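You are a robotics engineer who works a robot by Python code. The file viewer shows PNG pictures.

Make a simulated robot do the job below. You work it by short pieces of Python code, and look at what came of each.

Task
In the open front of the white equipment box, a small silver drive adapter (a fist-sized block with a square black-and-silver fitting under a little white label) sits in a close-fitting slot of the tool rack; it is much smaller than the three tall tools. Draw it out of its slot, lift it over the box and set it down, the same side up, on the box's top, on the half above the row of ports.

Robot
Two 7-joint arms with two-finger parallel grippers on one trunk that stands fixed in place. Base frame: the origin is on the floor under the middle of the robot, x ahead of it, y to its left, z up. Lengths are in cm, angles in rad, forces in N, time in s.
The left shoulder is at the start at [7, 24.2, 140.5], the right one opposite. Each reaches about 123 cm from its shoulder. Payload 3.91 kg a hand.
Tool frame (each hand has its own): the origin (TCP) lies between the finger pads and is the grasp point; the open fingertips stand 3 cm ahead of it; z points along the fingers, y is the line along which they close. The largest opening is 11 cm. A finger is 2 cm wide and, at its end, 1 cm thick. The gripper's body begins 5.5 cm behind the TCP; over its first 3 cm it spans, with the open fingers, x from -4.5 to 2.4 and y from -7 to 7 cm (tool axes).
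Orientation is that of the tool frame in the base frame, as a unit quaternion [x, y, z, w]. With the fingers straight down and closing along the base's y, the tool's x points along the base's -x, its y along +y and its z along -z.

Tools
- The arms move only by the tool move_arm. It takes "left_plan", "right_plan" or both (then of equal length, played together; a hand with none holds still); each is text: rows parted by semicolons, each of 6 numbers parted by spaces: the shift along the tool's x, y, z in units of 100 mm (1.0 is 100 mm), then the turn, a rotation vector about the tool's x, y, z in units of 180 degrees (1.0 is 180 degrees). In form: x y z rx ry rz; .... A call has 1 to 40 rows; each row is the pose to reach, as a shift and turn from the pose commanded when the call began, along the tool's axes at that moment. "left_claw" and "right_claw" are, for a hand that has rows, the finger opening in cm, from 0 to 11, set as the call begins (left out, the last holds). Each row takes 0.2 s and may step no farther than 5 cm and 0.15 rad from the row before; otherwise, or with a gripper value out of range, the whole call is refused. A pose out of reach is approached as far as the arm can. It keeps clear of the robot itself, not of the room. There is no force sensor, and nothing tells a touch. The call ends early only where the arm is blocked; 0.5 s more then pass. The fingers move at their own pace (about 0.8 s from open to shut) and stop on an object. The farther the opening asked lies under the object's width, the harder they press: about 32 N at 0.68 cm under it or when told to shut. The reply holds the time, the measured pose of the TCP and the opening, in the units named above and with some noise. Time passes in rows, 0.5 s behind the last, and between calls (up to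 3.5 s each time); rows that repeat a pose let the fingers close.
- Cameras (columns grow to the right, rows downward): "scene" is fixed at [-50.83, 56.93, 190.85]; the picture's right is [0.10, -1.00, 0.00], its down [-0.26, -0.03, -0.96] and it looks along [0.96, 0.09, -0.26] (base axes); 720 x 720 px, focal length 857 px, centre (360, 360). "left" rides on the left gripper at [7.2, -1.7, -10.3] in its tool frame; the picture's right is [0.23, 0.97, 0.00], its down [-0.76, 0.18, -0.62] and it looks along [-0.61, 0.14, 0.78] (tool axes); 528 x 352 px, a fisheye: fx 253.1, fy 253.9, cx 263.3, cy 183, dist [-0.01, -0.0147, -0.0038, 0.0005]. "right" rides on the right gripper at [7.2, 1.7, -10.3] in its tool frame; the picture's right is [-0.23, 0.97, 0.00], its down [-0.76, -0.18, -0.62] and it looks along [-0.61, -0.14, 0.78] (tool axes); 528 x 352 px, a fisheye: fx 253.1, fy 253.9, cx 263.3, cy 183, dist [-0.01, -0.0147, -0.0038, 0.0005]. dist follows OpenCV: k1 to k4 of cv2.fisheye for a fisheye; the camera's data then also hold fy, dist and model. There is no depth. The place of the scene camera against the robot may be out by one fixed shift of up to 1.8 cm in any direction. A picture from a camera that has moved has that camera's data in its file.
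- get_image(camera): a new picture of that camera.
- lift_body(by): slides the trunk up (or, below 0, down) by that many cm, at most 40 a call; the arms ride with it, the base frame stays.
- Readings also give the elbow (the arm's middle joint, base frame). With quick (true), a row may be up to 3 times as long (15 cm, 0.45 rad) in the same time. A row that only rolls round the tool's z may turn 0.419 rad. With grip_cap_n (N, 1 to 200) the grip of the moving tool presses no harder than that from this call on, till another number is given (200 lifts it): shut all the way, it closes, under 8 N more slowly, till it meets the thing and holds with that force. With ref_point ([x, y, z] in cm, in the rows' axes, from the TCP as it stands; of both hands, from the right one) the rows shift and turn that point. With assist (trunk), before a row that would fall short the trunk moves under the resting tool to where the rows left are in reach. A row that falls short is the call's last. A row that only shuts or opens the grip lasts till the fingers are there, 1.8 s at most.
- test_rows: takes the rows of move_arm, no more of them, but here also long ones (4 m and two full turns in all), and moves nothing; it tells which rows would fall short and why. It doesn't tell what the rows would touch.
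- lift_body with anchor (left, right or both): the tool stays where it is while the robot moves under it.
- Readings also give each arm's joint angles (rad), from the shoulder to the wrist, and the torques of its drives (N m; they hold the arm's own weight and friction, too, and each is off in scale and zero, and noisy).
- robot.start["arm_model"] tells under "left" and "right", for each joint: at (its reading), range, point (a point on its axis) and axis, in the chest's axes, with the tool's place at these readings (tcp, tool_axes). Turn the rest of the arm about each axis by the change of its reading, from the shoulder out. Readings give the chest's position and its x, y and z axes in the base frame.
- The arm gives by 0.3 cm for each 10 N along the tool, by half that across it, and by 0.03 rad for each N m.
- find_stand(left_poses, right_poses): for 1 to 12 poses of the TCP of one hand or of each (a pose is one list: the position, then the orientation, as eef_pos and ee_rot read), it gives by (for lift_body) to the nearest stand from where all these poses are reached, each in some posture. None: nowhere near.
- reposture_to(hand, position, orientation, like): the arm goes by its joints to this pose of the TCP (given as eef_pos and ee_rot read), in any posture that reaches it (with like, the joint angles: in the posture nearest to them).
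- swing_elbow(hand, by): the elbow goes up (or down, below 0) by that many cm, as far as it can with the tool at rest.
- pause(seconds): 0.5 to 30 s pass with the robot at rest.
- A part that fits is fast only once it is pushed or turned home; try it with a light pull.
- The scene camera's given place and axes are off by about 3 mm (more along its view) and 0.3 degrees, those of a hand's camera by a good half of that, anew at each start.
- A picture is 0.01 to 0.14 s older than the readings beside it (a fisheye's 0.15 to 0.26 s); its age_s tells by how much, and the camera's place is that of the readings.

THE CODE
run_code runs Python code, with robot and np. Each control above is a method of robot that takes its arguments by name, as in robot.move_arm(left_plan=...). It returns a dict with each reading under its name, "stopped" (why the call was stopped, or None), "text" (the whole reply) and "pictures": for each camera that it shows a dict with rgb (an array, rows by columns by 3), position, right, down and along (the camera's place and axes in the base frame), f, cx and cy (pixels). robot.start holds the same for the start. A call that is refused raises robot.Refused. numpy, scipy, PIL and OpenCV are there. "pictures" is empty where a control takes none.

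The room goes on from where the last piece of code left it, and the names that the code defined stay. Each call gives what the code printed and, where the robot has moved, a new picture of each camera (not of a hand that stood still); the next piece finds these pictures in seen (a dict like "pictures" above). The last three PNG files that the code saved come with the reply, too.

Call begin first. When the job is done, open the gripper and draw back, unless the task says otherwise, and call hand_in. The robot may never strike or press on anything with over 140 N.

Request:
begin()

```text
The code runs in /workdir/runs/start0.
clock: 0.0
left_eef_pos: [62.13, 65.12, 190.52]
left_ee_rot: [0.0, 1.0, 0.0, 0.001]
left_grip_width: 10.98
left_joint angles: [2.599, 0.003, 1.806, 0.915, 0.593, 2.004, 2.121]
left_joint torques: [38.93, -17.67, -5.71, -14.41, -0.7, -0.09, 0.07]
left_elbow: [35.64, 28.06, 186.36]
right_eef_pos: [67.04, 13.36, 184.75]
right_ee_rot: [0.001, 1.0, 0.0, -0.001]
right_grip_width: 11.02
right_joint angles: [2.417, 0.089, -1.597, 1.031, -0.831, 2.005, -2.039]
right_joint torques: [35.97, 8.64, 9.24, -9.03, 0.11, 0.04, -0.32]
right_elbow: [43.04, -25.26, 180.83]
trunk travel left (down, up): [-85.0, 9.0]
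chest position: [1.21, 0.32, 140.4]
chest axes: [[1.0, 0.0004, -0.0088], [-0.0004, 1.0, -0.0026], [0.0088, 0.0026, 1.0]]
at 0 s; pictures: scene, right, left
```

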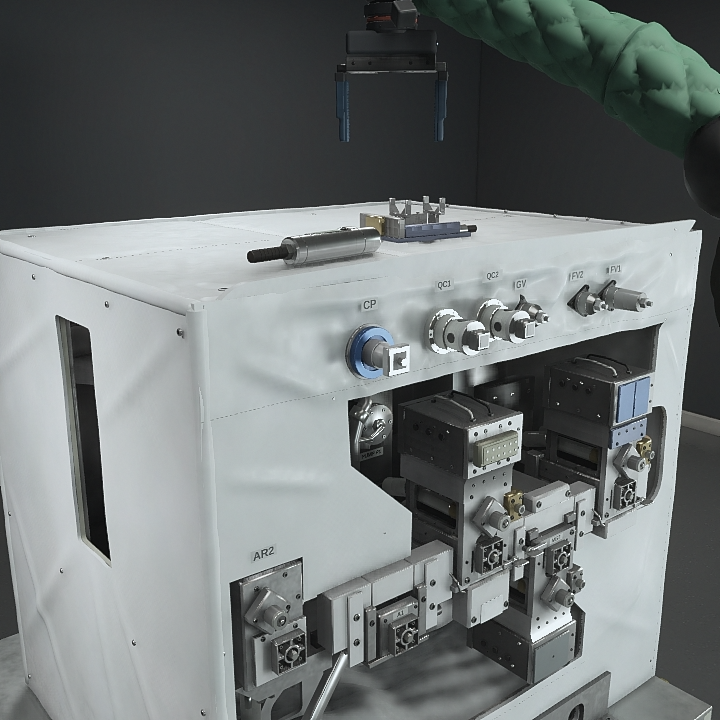

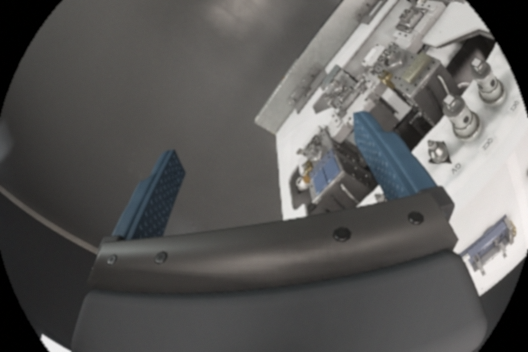

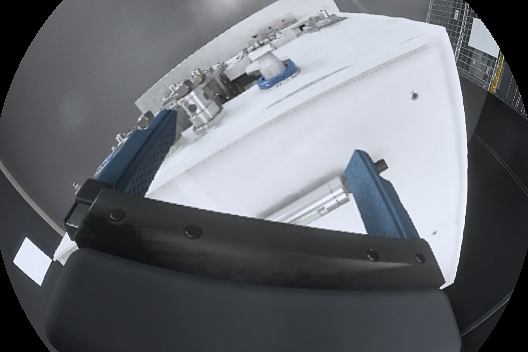

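```python
import numpy as np, cv2
from PIL import Image
s=robot.start
print(s.keys())
for k,v in s['pictures'].items():
    print(k,{a:(b if a!='rgb' else b.shape) for a,b in v.items()})
print(s['arm_model'])
im=s['pictures']['scene']['rgb']
Image.fromarray(im[480:720,220:520]).resize((1200,960),Image.LANCZOS).save('a.png')
Image.fromarray(im[160:420,200:720]).resize((1560,780),Image.LANCZOS).save('b.png')
Image.fromarray(im[330:720,330:720]).resize((1170,1170),Image.LANCZOS).save('c.png')
```

```text
dict_keys(['stopped', 'text', 'clock', 'left_eef_pos', 'left_ee_rot', 'left_grip_width', 'left_joint angles', 'left_joint torques', 'left_elbow', 'right_eef_pos', 'right_ee_rot', 'right_grip_width', 'right_joint angles', 'right_joint torques', 'right_elbow', 'trunk travel left (down, up)', 'chest position', 'chest axes', 'pictures', 'arm_model'])
scene {'position': array([-50.83,  56.93, 190.85]), 'right': array([ 0.0966, -0.9953,  0.    ]), 'down': array([-0.2613, -0.0254, -0.9649]), 'along': array([ 0.9604,  0.0932, -0.2625]), 'f': 857.3, 'cx': 360.0, 'cy': 360.0, 'age_s': 0.085, 'rgb': (720, 720, 3)}
right {'position': array([ 59.89,  15.09, 195.14]), 'right': array([2.261e-01, 9.741e-01, 6.000e-04]), 'down': array([ 0.7612, -0.1771,  0.6238]), 'along': array([ 0.6077, -0.1406, -0.7816]), 'f': 253.1, 'cx': 263.3, 'cy': 183.0, 'fy': 253.9, 'dist': array([-0.01  , -0.0147, -0.0038,  0.0005]), 'model': 'fisheye', 'age_s': 0.172, 'rgb': (352, 528, 3)}
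left {'position': array([ 54.86,  63.4 , 201.08]), 'right': array([-0.2282,  0.9736, -0.0011]), 'down': array([0.7618, 0.1793, 0.6226]), 'along': array([ 0.6063,  0.1412, -0.7826]), 'f': 253.1, 'cx': 263.3, 'cy': 183.0, 'fy': 253.9, 'dist': array([-0.01  , -0.0147, -0.0038,  0.0005]), 'model': 'fisheye', 'age_s': 0.18, 'rgb': (352, 528, 3)}
{'left': {'at': [2.59862, 0.00367, 1.80607, 0.91525, 0.59359, 2.00294, 2.12145], 'range': [[-1.15192, 2.96706], [-0.40143, 2.56563], [-2.56563, 2.56563], [0.03491, 2.51327], [-2.86234, 2.86234], [-2.00713, 2.00713], [-3.00197, 3.00197]], 'point': [[5.77, 15.23, 0.17], [5.77, 23.89, 0.19], [14.03, 23.91, 14.15], [34.04, 27.58, 46.29], [42.56, 37.71, 55.97], [58.45, 63.91, 70.57], [58.54, 63.94, 65.07]], 'axis': [[0.0, -1.0, -0.0026], [-0.8607, -0.0013, 0.5091], [-0.5091, -0.0014, -0.8607], [-0.8374, 0.2319, 0.4949], [-0.468, -0.7719, -0.4302], [-0.8521, 0.5233, -0.012], [-0.0168, -0.0045, 0.9998]], 'slides': [False, False, False, False, False, False, False], 'tcp': [58.77, 64.0, 51.57], 'tool_axes': [[-0.9999, 0.0001, -0.0168], [0.0, 1.0, 0.0045], [0.0168, 0.0045, -0.9998]]}, 'right': {'at': [2.4178, 0.08988, -1.5975, 1.03219, -0.8306, 2.00451, -2.03924], 'range': [[-1.15192, 2.96706], [-0.40143, 2.56563], [-2.56563, 2.56563], [0.03491, 2.51327], [-2.86234, 2.86234], [-2.00713, 2.00713], [-3.00197, 3.00197]], 'point': [[5.77, -15.95, 0.09], [5.77, -24.61, 0.06], [16.36, -26.1, 12.26], [41.38, -25.87, 40.92], [49.74, -15.16, 50.09], [63.41, 12.25, 64.72], [63.5, 12.28, 59.22]], 'axis': [[0.0, -1.0, -0.0026], [0.7551, 0.0017, -0.6556], [0.653, -0.0917, 0.7518], [-0.7532, 0.025, 0.6573], [0.4027, 0.8076, 0.4309], [-0.892, 0.4519, -0.0133], [0.0172, 0.0045, -0.9998]], 'slides': [False, False, False, False, False, False, False], 'tcp': [63.74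, 12.34, 45.72], 'tool_axes': [[-0.9999, 0.0004, -0.0172], [0.0004, 1.0, 0.0045], [0.0172, 0.0045, -0.9998]]}}
at 0 s; pictures: a.png, b.png, c.png
```

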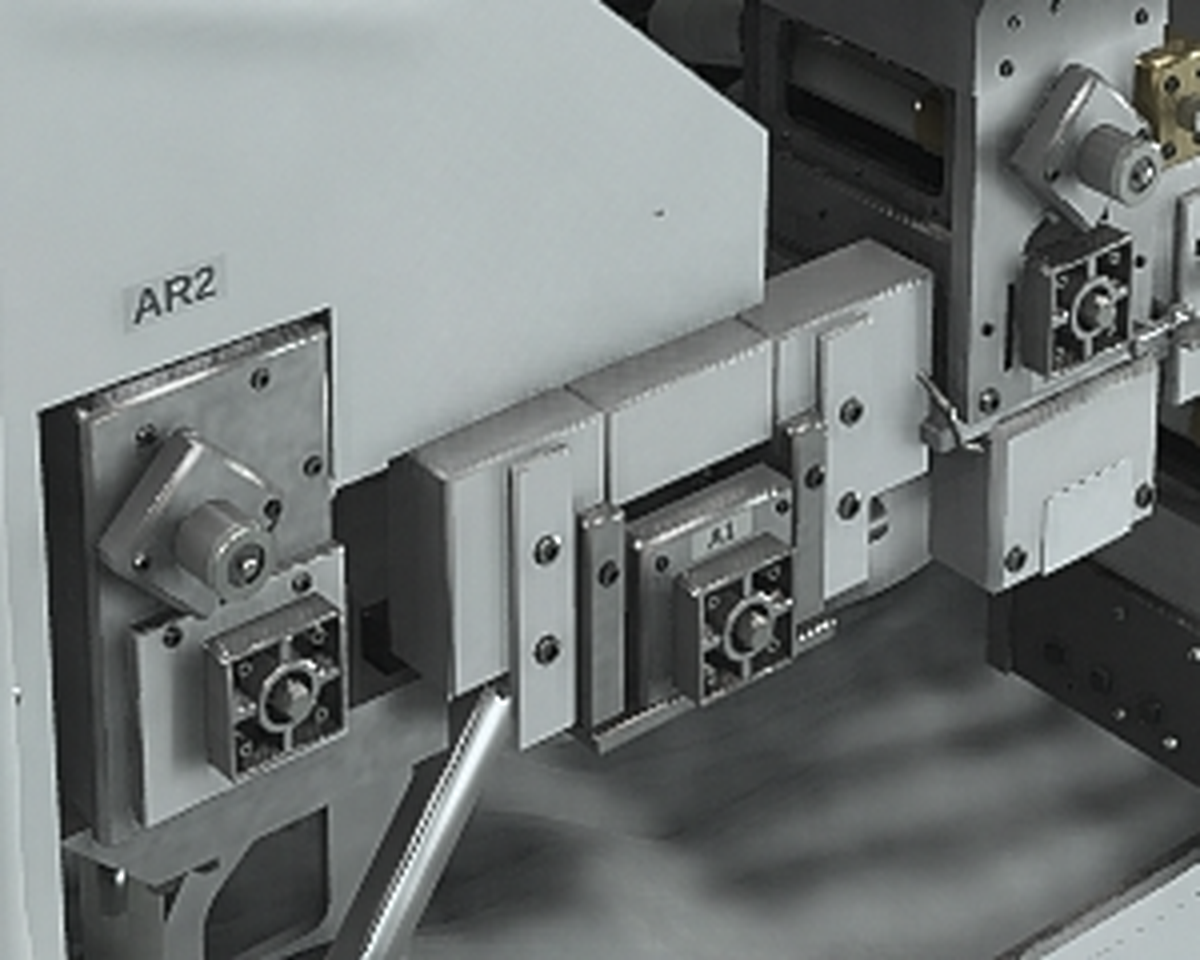

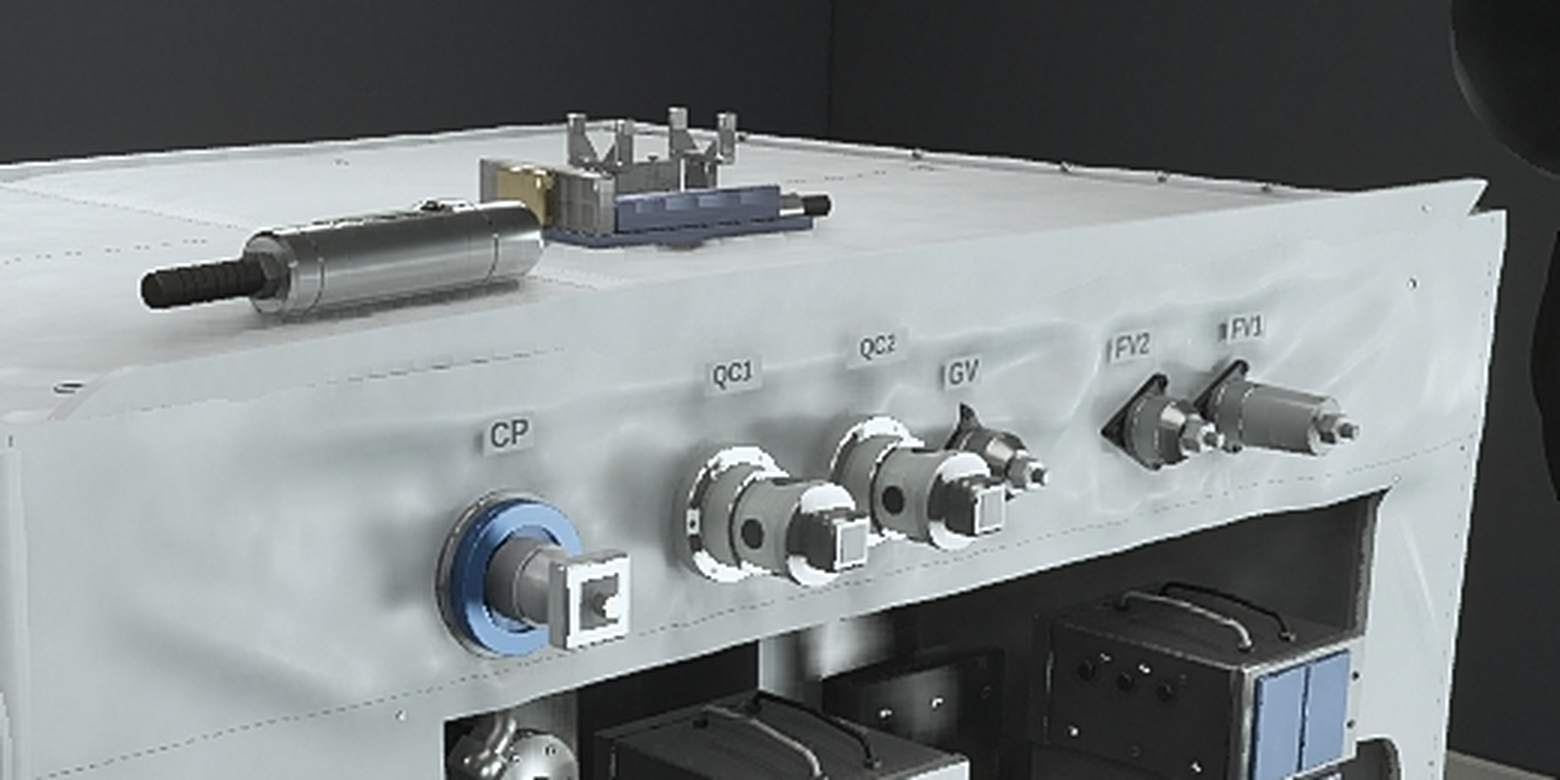

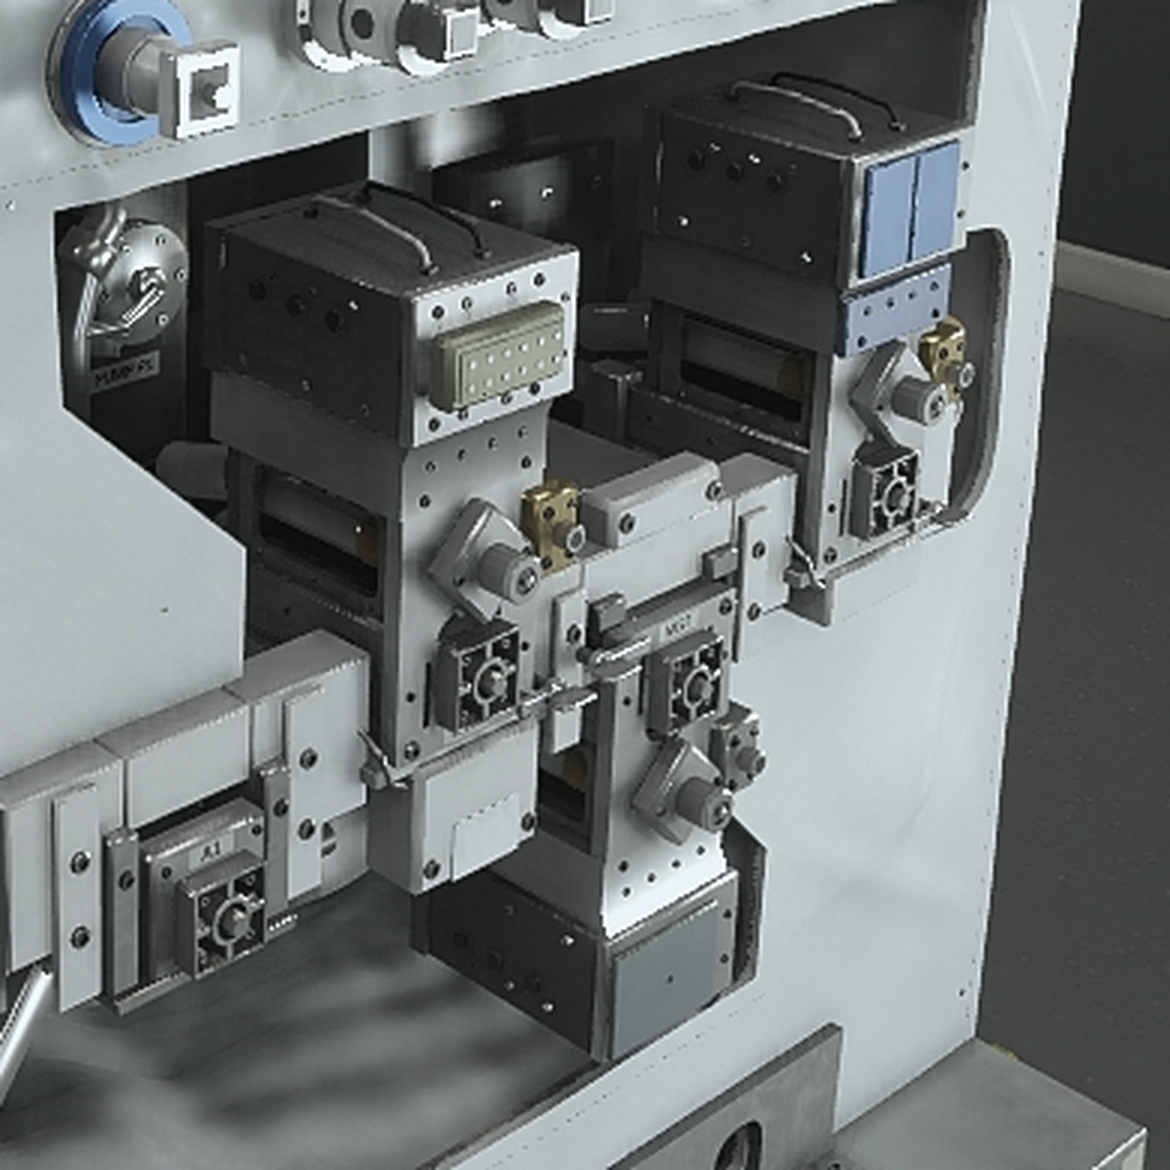

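```python
from scipy.spatial.transform import Rotation as Rot
def ray(c,u,v):
    if 'dist' in c and c.get('model')=='fisheye':
        K=np.array([[c['f'],0,c['cx']],[0,c['fy'],c['cy']],[0,0,1.]])
        xd=(u-c['cx'])/c['f']; yd=(v-c['cy'])/c['fy']
        td=np.hypot(xd,yd); k=c['dist']; t=td
        for _ in range(20):
            g=t*(1+k[0]*t**2+k[1]*t**4+k[2]*t**6+k[3]*t**8)-td
            dg=1+3*k[0]*t**2+5*k[1]*t**4+7*k[2]*t**6+9*k[3]*t**8
            t-=g/dg
        d=np.array([np.sin(t)*xd/max(td,1e-9),np.sin(t)*yd/max(td,1e-9),np.cos(t)])
    else:
        d=np.array([(u-c['cx'])/c['f'],(v-c['cy'])/c['f'],1.])
    w=d[0]*np.array(c['right'])+d[1]*np.array(c['down'])+d[2]*np.array(c['along'])
    return np.array(c['position'],float),w/np.linalg.norm(w)
def proj(c,P):
    P=np.atleast_2d(np.array(P,float))-np.array(c['position'])
    x=P@np.array(c['right']);y=P@np.array(c['down']);z=P@np.array(c['along'])
    if c.get('model')=='fisheye':
        r=np.hypot(x,y);t=np.arctan2(r,z);k=c['dist']
        td=t*(1+k[0]*t**2+k[1]*t**4+k[2]*t**6+k[3]*t**8)
        r=np.maximum(r,1e-9)
        return np.stack([c['cx']+c['f']*td*x/r,c['cy']+c['fy']*td*y/r],-1).squeeze()
    return np.stack([c['cx']+c['f']*x/z,c['cy']+c['f']*y/z],-1).squeeze()
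def tri(*obs):
    A=np.zeros((3,3));b=np.zeros(3);rs=[]
    for c,u,v in obs:
        o,d=ray(c,u,v);M=np.eye(3)-np.outer(d,d);A+=M;b+=M@o;rs.append((o,M))
    P=np.linalg.solve(A,b)
    return P.round(2),[round(float(np.linalg.norm(M@(P-o))),2) for o,M in rs]
def hit(c,u,v,p0,n):
    o,d=ray(c,u,v);t=(np.array(p0)-o)@n/(d@n);return o+t*d
def crop(c,box,sc,name,grid=20):
    x0,y0,x1,y1=box
    im=np.array(Image.fromarray(c['rgb'][y0:y1,x0:x1]).resize(((x1-x0)*sc,(y1-y0)*sc),Image.BICUBIC))
    if grid:
        for x in range((x0//grid+1)*grid,x1,grid):
            X=int((x-x0+.5)*sc);cv2.line(im,(X,0),(X,8),(255,255,0),1);cv2.putText(im,str(x),(X-12,20),0,.4,(255,255,0),1)
        for y in range((y0//grid+1)*grid,y1,grid):
            Y=int((y-y0+.5)*sc);cv2.line(im,(0,Y),(8,Y),(255,255,0),1);cv2.putText(im,str(y),(10,Y+4),0,.4,(255,255,0),1)
    Image.fromarray(im).save(name)
S0=s['pictures']['scene'];L0=s['pictures']['left'];R0=s['pictures']['right']
crop(L0,(0,0,528,352),3,'a.png');crop(R0,(240,0,528,300),4,'b.png')
```

```text
at 0 s; pictures: a.png, b.png
```

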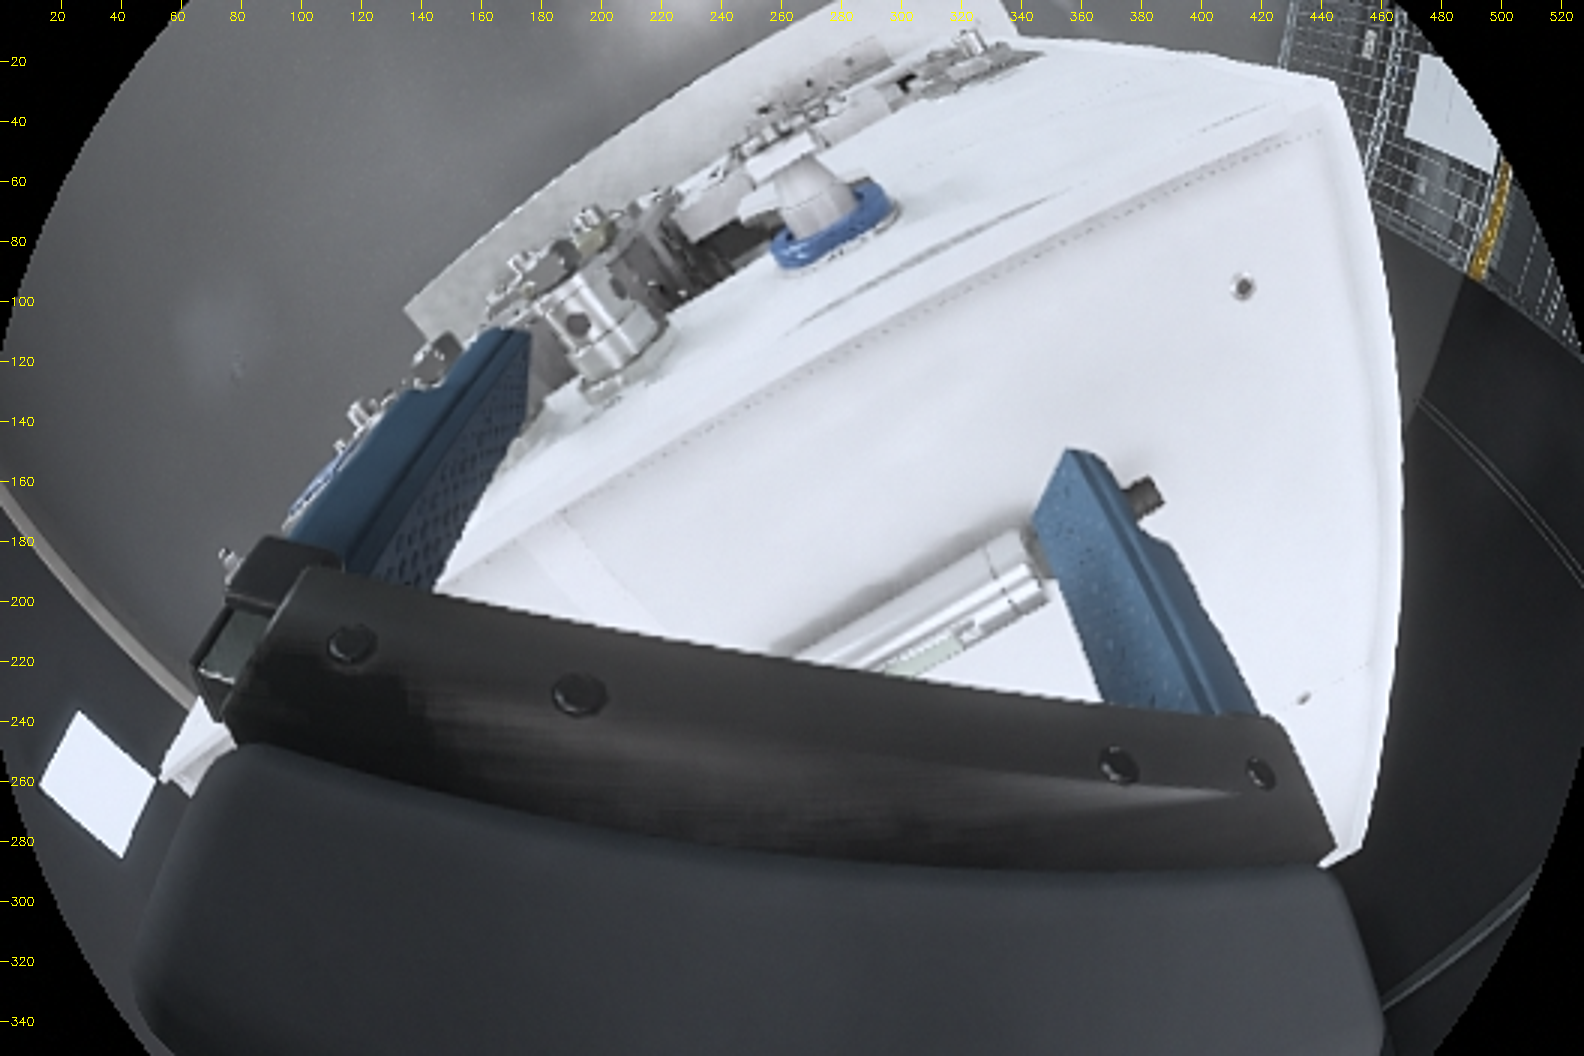

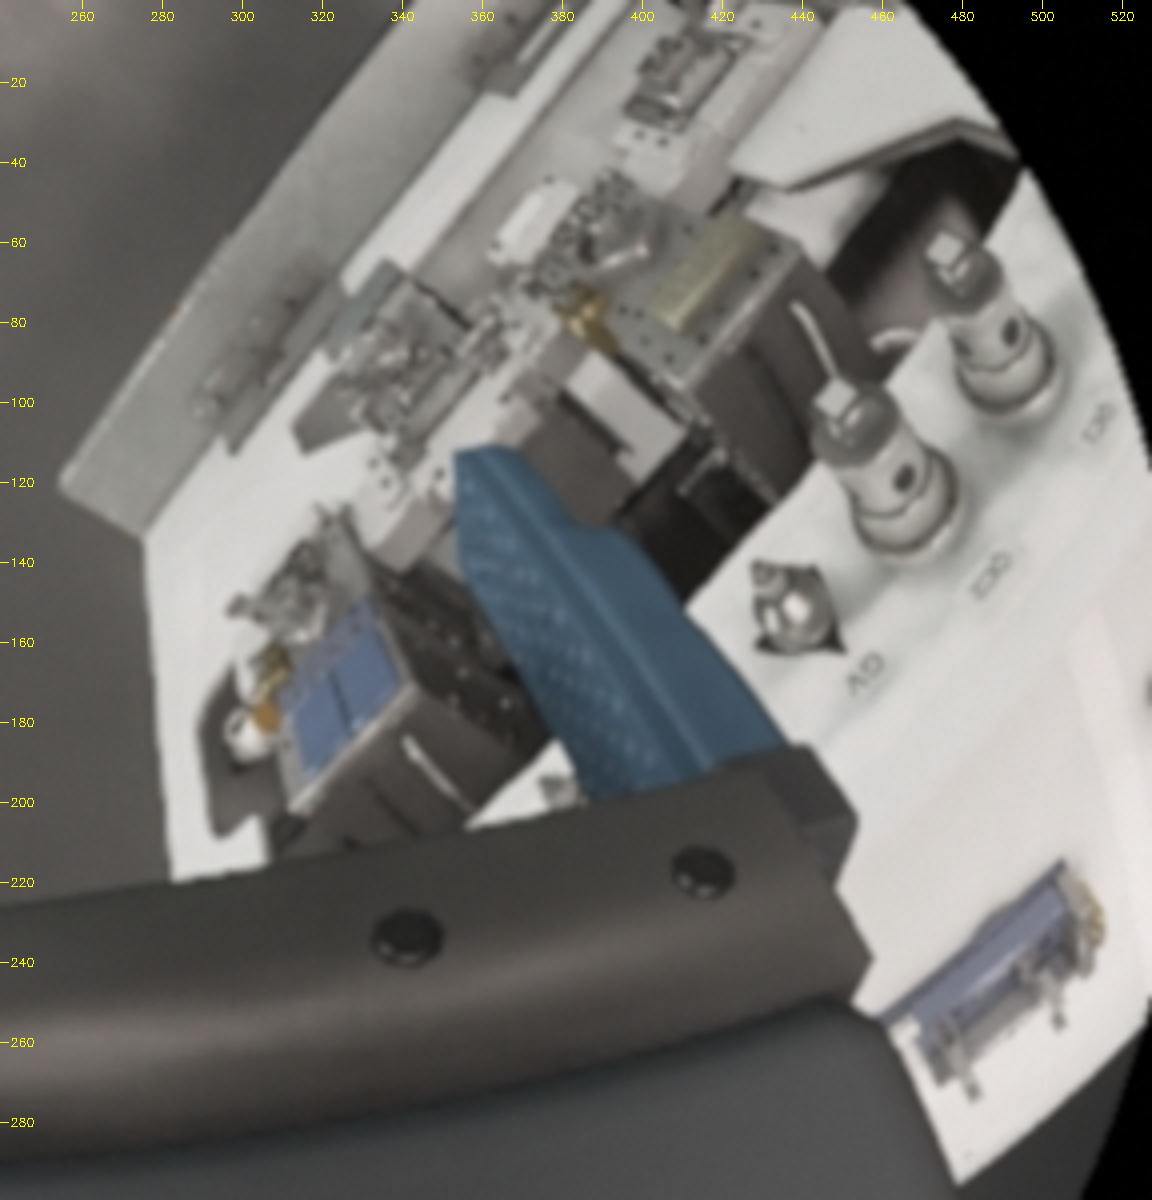

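```python
pts={'QC1tip':[(S0,483.5,341),(R0,475.5,61.5)],'QC2tip':[(S0,529.5,329),(R0,448,99)],'GVlab':[(S0,521,284.5),(R0,456,168)],
'QC2lab':[(S0,492.5,275),(R0,487,143.5)],'QC1lab':[(S0,444.5,285),(R0,514,105)],'FLtop':[(S0,197,303),(L0,443,27)],
'screw':[(S0,222.5,289),(L0,414,95)],'cylend':[(S0,249,257),(L0,386,163)],'FRbot':[(S0,655,676),(R0,275,134)],'A1':[(S0,409,637),(R0,403,20)],
'blue corner':[(S0,619,387),(R0,339,171)],'panelcorner':[(S0,411,512),(R0,437,46)],'panelcorner2':[(S0,411,556),(R0,422,43)]}
for k,v in pts.items(): print(k,tri(*v))
```

```text
QC1tip (array([ 69.01,  50.62, 161.08]), [0.37, 0.37])
QC2tip (array([ 75.88,  43.52, 161.42]), [0.36, 0.36])
GVlab (array([ 87.09,  44.16, 166.18]), [0.28, 0.28])
QC2lab (array([ 81.23,  49.03, 168.48]), [0.43, 0.43])
QC1lab (array([ 74.37,  56.39, 168.04]), [0.4, 0.4])
FLtop (array([ 46.98,  86.03, 170.73]), [0.17, 0.17])
screw (array([ 58.47,  85.87, 170.28]), [0.13, 0.13])
cylend (array([ 68.88,  84.63, 173.05]), [0.21, 0.21])
FRbot (array([124.85,   6.53,  69.91]), [0.23, 0.23])
A1 (array([ 66.36,  60.72, 114.55]), [0.06, 0.06])
blue corner (array([ 98.41,  25.25, 146.31]), [0.0, 0.0])
panelcorner (array([ 71.93,  61.07, 133.18]), [0.28, 0.28])
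panelcorner2 (array([ 72.68,  60.94, 125.17]), [0.21, 0.21])
at 0 s; pictures: none, as the robot has not moved
```

```python
from scipy.optimize import least_squares
AM=s['arm_model']
state=dict(s)
def upd(r):
    global state
    state={**state,**{k:v for k,v in r.items() if k!='pictures'}}
    return r
def fk(h,q,st=None,full=False):
    st=st or state
    m=AM[h];R=np.eye(3);t=np.zeros(3);pts=[]
    for i in range(7):
        p=np.array(m['point'][i]);a=np.array(m['axis'][i]);a=a/np.linalg.norm(a)
        pts.append(R@p+t)
        Ri=Rot.from_rotvec(a*(q[i]-m['at'][i])).as_matrix()
        t=R@(p-Ri@p)+t;R=R@Ri
    P=R@np.array(m['tcp'])+t;T=R@np.array(m['tool_axes']).T
    C=np.array(st['chest axes']).T;c=np.array(st['chest position'])
    if full: return C@P+c,C@T,np.array([C@p+c for p in pts])
    return C@P+c,C@T
for h in ['left','right']:
    print(fk(h,s[h+'_joint angles'],full=True))
O=np.array([47,86,0.]);ang=np.radians(-45.6)
U=np.array([np.cos(ang),np.sin(ang),0]);N=np.array([-np.sin(ang),np.cos(ang),0]);Z=np.array([0,0,1.])
def B(a,d,z): return O+a*U+d*N+z*Z
def toB(P): 
    P=np.array(P)-O;return np.stack([P@U,P@N,P@Z],-1).round(2)
def ori(pitch,yaw=0,roll=0):
    # tool z into box, pitched down by pitch deg, yaw about Z, tool x up
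    z=N*np.cos(np.radians(pitch))-Z*np.sin(np.radians(pitch));y=U;x=np.cross(y,z)
    R=np.stack([x,y,z],1)
    return Rot.from_rotvec(Z*np.radians(yaw)).as_matrix()@R@Rot.from_rotvec([0,0,np.radians(roll)]).as_matrix()
print(ori(0))
def ik(h,P,R,q0,st=None,w=0.02):
    rg=np.array(AM[h]['range']);q0=np.clip(q0,rg[:,0]+.02,rg[:,1]-.02)
    def f(q):
        p,T=fk(h,q,st)
        return np.r_[p-P,30*Rot.from_matrix(T@R.T).as_rotvec(),w*(q-q0)]
    r=least_squares(f,q0,bounds=(rg[:,0]+.01,rg[:,1]-.01))
    return r.x,np.linalg.norm(r.fun[:6])
rng=np.random.default_rng(0)
for P,R in [(B(31.6,-20,120),ori(20)),(B(31.6,-3,114.5),ori(20)),(B(31.6,8,175),ori(20))]:
    print('target',P)
    rg=np.array(AM['left']['range'])
    for i in range(8):
        q0=rng.uniform(rg[:,0],rg[:,1]) if i else np.array(s['left_joint angles'])
        q,e=ik('left',P,R,q0)
        if e<.1: print(q.round(2),fk('left',q,full=True)[2][3].round(0))
```

```text
(array([ 60.38549842,  64.41530669, 191.34009715]), array([[-1.00005231e+00,  2.57717352e-04,  7.42766043e-03],
       [ 2.74825187e-04,  1.00001135e+00,  2.09899110e-03],
       [-7.42755458e-03,  2.09657809e-03, -9.99963572e-01]]), array([[  6.975404  ,  15.55275   , 140.479626  ],
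       [  6.97211696,  24.212802  , 140.47710999],
       [ 15.34970069,  24.26153206, 154.3675838 ],
       [ 35.63000696,  27.99780112, 186.33194015],
       [ 44.23112117,  38.14499483, 195.92269983],
       [ 60.24360989,  64.37093623, 210.34322333],
       [ 60.28205049,  64.38772747, 204.84233355]]))
(array([ 65.37795081,  12.84189319, 185.5053721 ]), array([[-1.00005653e+00,  2.88280840e-04,  7.77818489e-03],
       [ 2.02515019e-04,  1.00001190e+00,  1.86728350e-03],
       [-7.77962344e-03,  1.85827322e-03, -9.99968166e-01]]), array([[  6.987172  , -15.627458  , 140.480694  ],
       [  6.99036601, -24.287536  , 140.47321006],
       [ 17.69884826, -25.72735609, 152.57628644],
       [ 42.9921187 , -25.37929461, 180.99630923],
       [ 51.43331779, -14.64578496, 190.06479301],
       [ 65.22700307,  12.80192544, 204.50860926],
       [ 65.26517068,  12.81744079, 199.00771384]]))
[[ 0.          0.69966334  0.71447268]
 [ 0.         -0.71447268  0.69966334]
 [ 1.          0.          0.        ]]
target [ 54.81990797  49.42939651 120.        ]
[ 2.12 -0.39  2.55  2.5   0.31 -1.07  0.8 ] [ 52.   6. 164.]
[-0.07  0.52  0.15  2.5   2.82  1.59  0.74] [ 7. 51. 94.]
[ 2.12 -0.38  2.56  2.5  -2.83  1.08 -2.36] [ 52.   6. 165.]
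[ 2.12 -0.38  2.56  2.5  -2.83  1.08 -2.36] [ 52.   6. 165.]
[-0.65  2.19  0.02  2.5  -2.85  1.63  2.48] [ 29.  68. 163.]
[-0.65  2.17  0.03  2.5  -2.85  1.63  2.46] [ 28.  69. 163.]
[ 0.05  0.05  0.33  2.5  -0.4  -1.4  -2.88] [13. 28. 87.]
target [ 66.96594352  61.3236733  114.5       ]
[ 1.75 -0.39  2.18  2.14  0.14 -0.88  1.14] [ 58.   6. 147.]
[ 0.79  1.44 -1.15  2.14  0.05 -1.41 -1.36] [ 15.  77. 134.]
[ 0.44 -0.25  0.77  2.14  2.85  1.02 -0.27] [32. 13. 94.]
[-0.8   2.56 -0.2   2.14  0.29 -1.21 -0.27] [ 41.  55. 169.]
[-0.8   2.55 -0.19  2.14 -2.85  1.21  2.87] [ 41.  55. 169.]
target [ 74.825143    69.01997005 175.        ]
[ 2.87 -0.02  2.47  1.66 -0.62  0.1   0.83] [ 24.  26. 192.]
[ 1.43  0.18  0.44  1.66  2.53  1.64 -0.31] [ 60.  36. 136.]
[-0.22  2.08  0.59  1.65  1.   -1.27 -1.97] [ 16.  70. 167.]
[ 1.36  0.34  0.28  1.65 -0.43 -1.73  2.99] [ 57.  43. 133.]
[ 1.5   0.05  0.58  1.66  2.39  1.53 -0.44] [ 61.  29. 140.]
[ 1.31  0.62  0.02  1.65 -0.11 -1.81 -2.99] [ 50.  56. 133.]
at 0 s; pictures: none, as the robot has not moved
```

```python
def pose(h,st=None):
    st=st or state
    return np.array(st[h+'_eef_pos'],float),Rot.from_quat(st[h+'_ee_rot']).as_matrix()
cmd={h:pose(h) for h in ['left','right']}
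def rows_to(h,wps,step=3.0,rstep=0.1,start=None):
    P0,R0_=start or cmd[h];Pp,Rp=P0,R0_;out=[]
    for P,R in wps:
        P=np.array(P,float);R=Rp if R is None else R
        rv=Rot.from_matrix(Rp.T@R).as_rotvec()
        n=max(1,int(np.ceil(np.linalg.norm(P-Pp)/step-1e-6)),int(np.ceil(np.linalg.norm(rv)/rstep-1e-6)))
        for i in range(1,n+1):
            out.append((Pp+(P-Pp)*i/n,Rp@Rot.from_rotvec(rv*i/n).as_matrix()))
        Pp,Rp=P,R
    return out
def txt(h,poses):
    P0,R0_=cmd[h]
    return '; '.join(' '.join('%.5f'%x for x in np.r_[R0_.T@(P-P0)/10,Rot.from_matrix(R0_.T@R).as_rotvec()/np.pi]) for P,R in poses)
def rep(h):
    P,R=pose(h)
    print(h,'pos',P,'box',toB(P),'err',(P-cmd[h][0]).round(2),'rot err',np.degrees(Rot.from_matrix(R@cmd[h][1].T).as_rotvec()).round(2),'grip',state[h+'_grip_width'],'\n  q',state[h+'_joint angles'],'tq',state[h+'_joint torques'],'elbow',state[h+'_elbow'],toB(state[h+'_elbow']),'stopped',state.get('stopped'))
def test(h,wps,**k):
    ps=rows_to(h,wps,step=10,rstep=.3)
    r=robot.test_rows(**{h+'_plan':txt(h,ps)});print(r['text']);return r
def go(h,wps,step=3.0,rstep=0.1,claw=None,hold=0,**kw):
    ps=rows_to(h,wps,step,rstep);ps+= [ps[-1]]*hold
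    while ps:
        ch,ps=ps[:40],ps[40:]
        a={h+'_plan':txt(h,ch)}
        if claw is not None:a[h+'_claw']=claw
        r=upd(robot.move_arm(**a,**kw))
        cmd[h]=ch[-1]
        if r['stopped']:
            print(r['text']);cmd[h]=pose(h);break
    rep(h);return r
# survey pose: camera on the near/under side, tool leaning forward 20 deg
Rs=ori(70,yaw=-10,roll=180)
print(Rs.round(2), toB(pose('left')[0]),toB(pose('right')[0]))
test('left',[(B(40,-3,200),Rs)])
```

```text
[[-0.78 -0.56  0.28]
 [-0.53  0.83  0.19]
 [-0.34 -0.   -0.94]] [ 25.5   -3.8  190.52] [ 65.92 -36.51 184.75]
every row is in reach
at 0 s; pictures: scene
```

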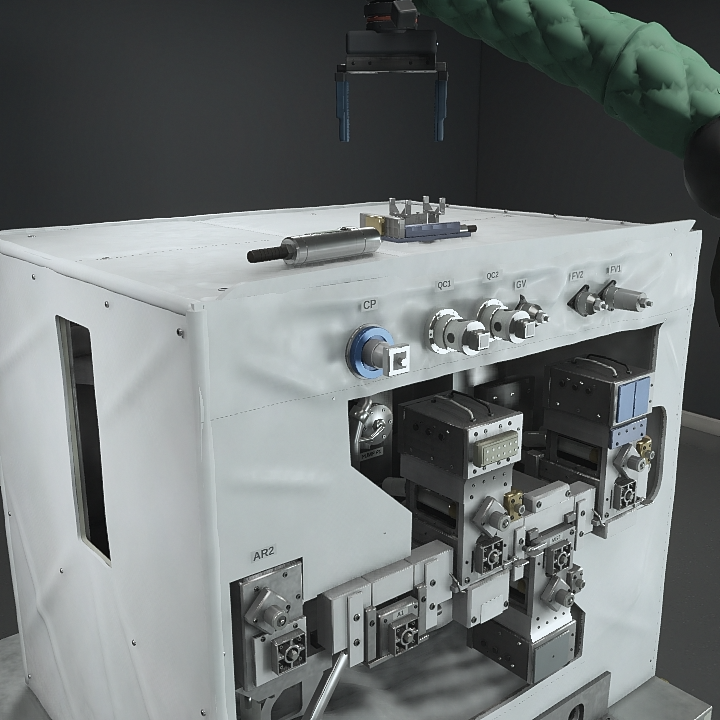

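```python
r=go('left',[(B(40,-3,200),Rs)])
print(r['pictures'].keys())
L1=robot.get_image(camera='left')['pictures']['left']
crop(L1,(0,0,528,352),3,'a.png')
```

```text
left pos [ 72.85  54.96 200.08] box [ 40.26  -3.25 200.08] err [ 0.01 -0.36  0.08] rot err [-0.17  0.06 -0.05] grip 10.98 
  q [2.55, -0.033, 1.73, 0.634, 0.88, 1.906, 2.979] tq [42.74, -12.16, -5.51, -9.85, -0.65, -0.58, 0.05] elbow [37.79, 26.05, 185.34] [ 36.39 -48.53 185.34] stopped None
dict_keys([])
at 3 s; pictures: scene, left, a.png
```

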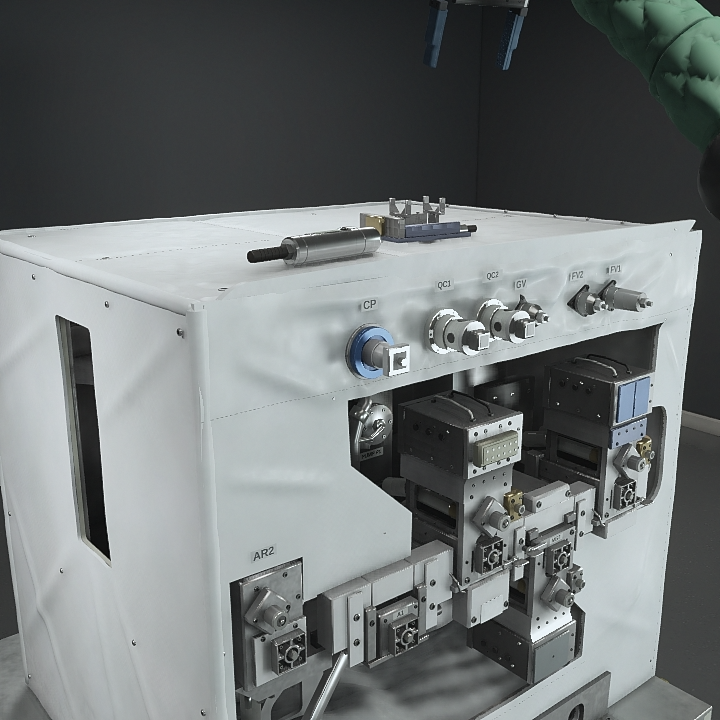

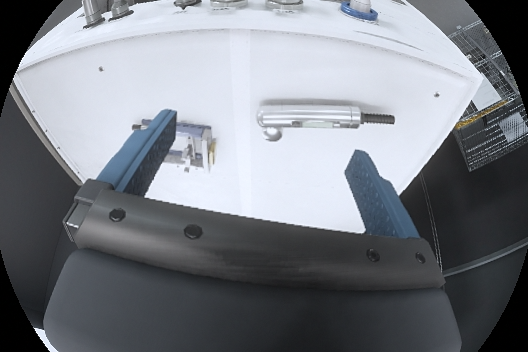

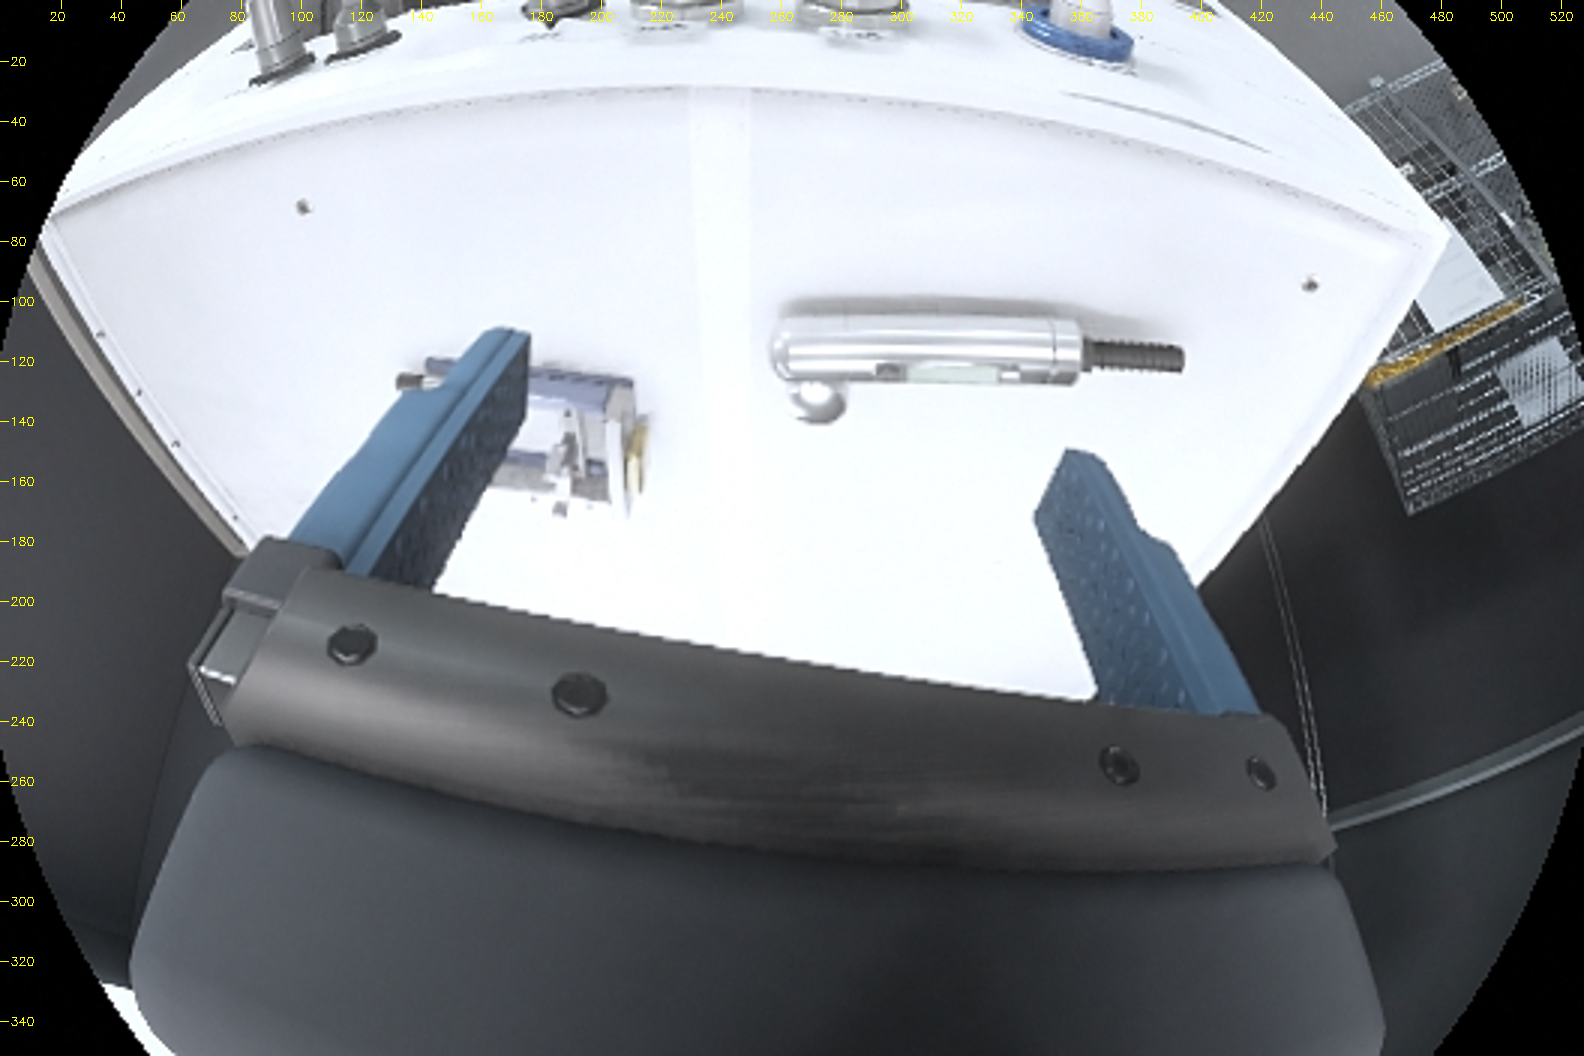

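```python
print('screw',tri((L0,414,95),(L1,436.5,94.5),(S0,222.5,289)),tri((L0,414,95),(L1,436.5,94.5)))
print('cylend',tri((L0,386,163),(L1,394,119),(S0,249,257)))
for n,(u,v),z in [('FL',(483,78),170.5),('FR',(14,73),170.5),('screwL',(436.5,94.5),170.3),('screwR',(100.5,68.5),170.3),('edge mid',(240,28),172),('edge',(400,55),172),('edge',(100,43),172),('cyl tip',(394,119),173),('cyl end',(256,116),173),('cyl front',(310,105),173),('ball',(272,134),172),('fix FR',(141,119),171),('fix FL',(210,126),171),('fix BL',(210,166),173),('left edge',(400,190),170.5),('right edge',(80,185),170.5)]:
    print(n,toB(hit(L1,u,v,[0,0,z],Z)))
def rect(c,org,ex,ey,w,h,sc):
    xs,ys=np.meshgrid(np.arange(int(w*sc))/sc,np.arange(int(h*sc))/sc)
    P=org+xs[...,None]*ex+ys[...,None]*ey
    uv=proj(c,P.reshape(-1,3)).reshape(*xs.shape,2).astype(np.float32)
    return cv2.remap(c['rgb'],uv[...,0],uv[...,1],cv2.INTER_CUBIC)
im=rect(L1,B(-5,70,170.3),U,-N,125,80,10)
im=(255*(im/255.)**2.5).astype(np.uint8)
for a in range(0,121,10): cv2.putText(im,str(a),((a+5)*10,795),0,.5,(255,0,0));cv2.line(im,((a+5)*10,700),((a+5)*10,710),(255,0,0))
for d in range(0,70,10): cv2.putText(im,str(d),(5,(70-d)*10),0,.5,(255,0,0));cv2.line(im,(50,(70-d)*10),(60,(70-d)*10),(255,0,0))
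Image.fromarray(im).save('a.png')
```

```text
screw (array([ 58.68,  85.89, 170.13]), [0.29, 0.24, 0.08]) (array([ 58.64,  87.21, 168.64]), [0.03, 0.03])
cylend (array([ 69.14,  84.63, 172.85]), [0.39, 0.3, 0.13])
FL [-1.900e-01  1.400e-01  1.705e+02]
FR [107.46   2.51 170.5 ]
screwL [  8.7    8.14 170.3 ]
screwR [ 74.66   8.34 170.3 ]
edge mid [ 45.67   1.34 172.  ]
edge [ 20.74   1.66 172.  ]
edge [ 70.98   1.71 172.  ]
cyl tip [ 16.93  14.57 173.  ]
cyl end [ 42.87  18.38 173.  ]
cyl front [ 33.51  14.46 173.  ]
ball [ 39.6   23.96 172.  ]
fix FR [ 68.8   22.43 171.  ]
fix FL [ 52.7   23.96 171.  ]
fix BL [ 53.82  35.78 173.  ]
left edge [  0.22  42.5  170.5 ]
right edge [114.19  59.27 170.5 ]
at 3 s; pictures: a.png
```

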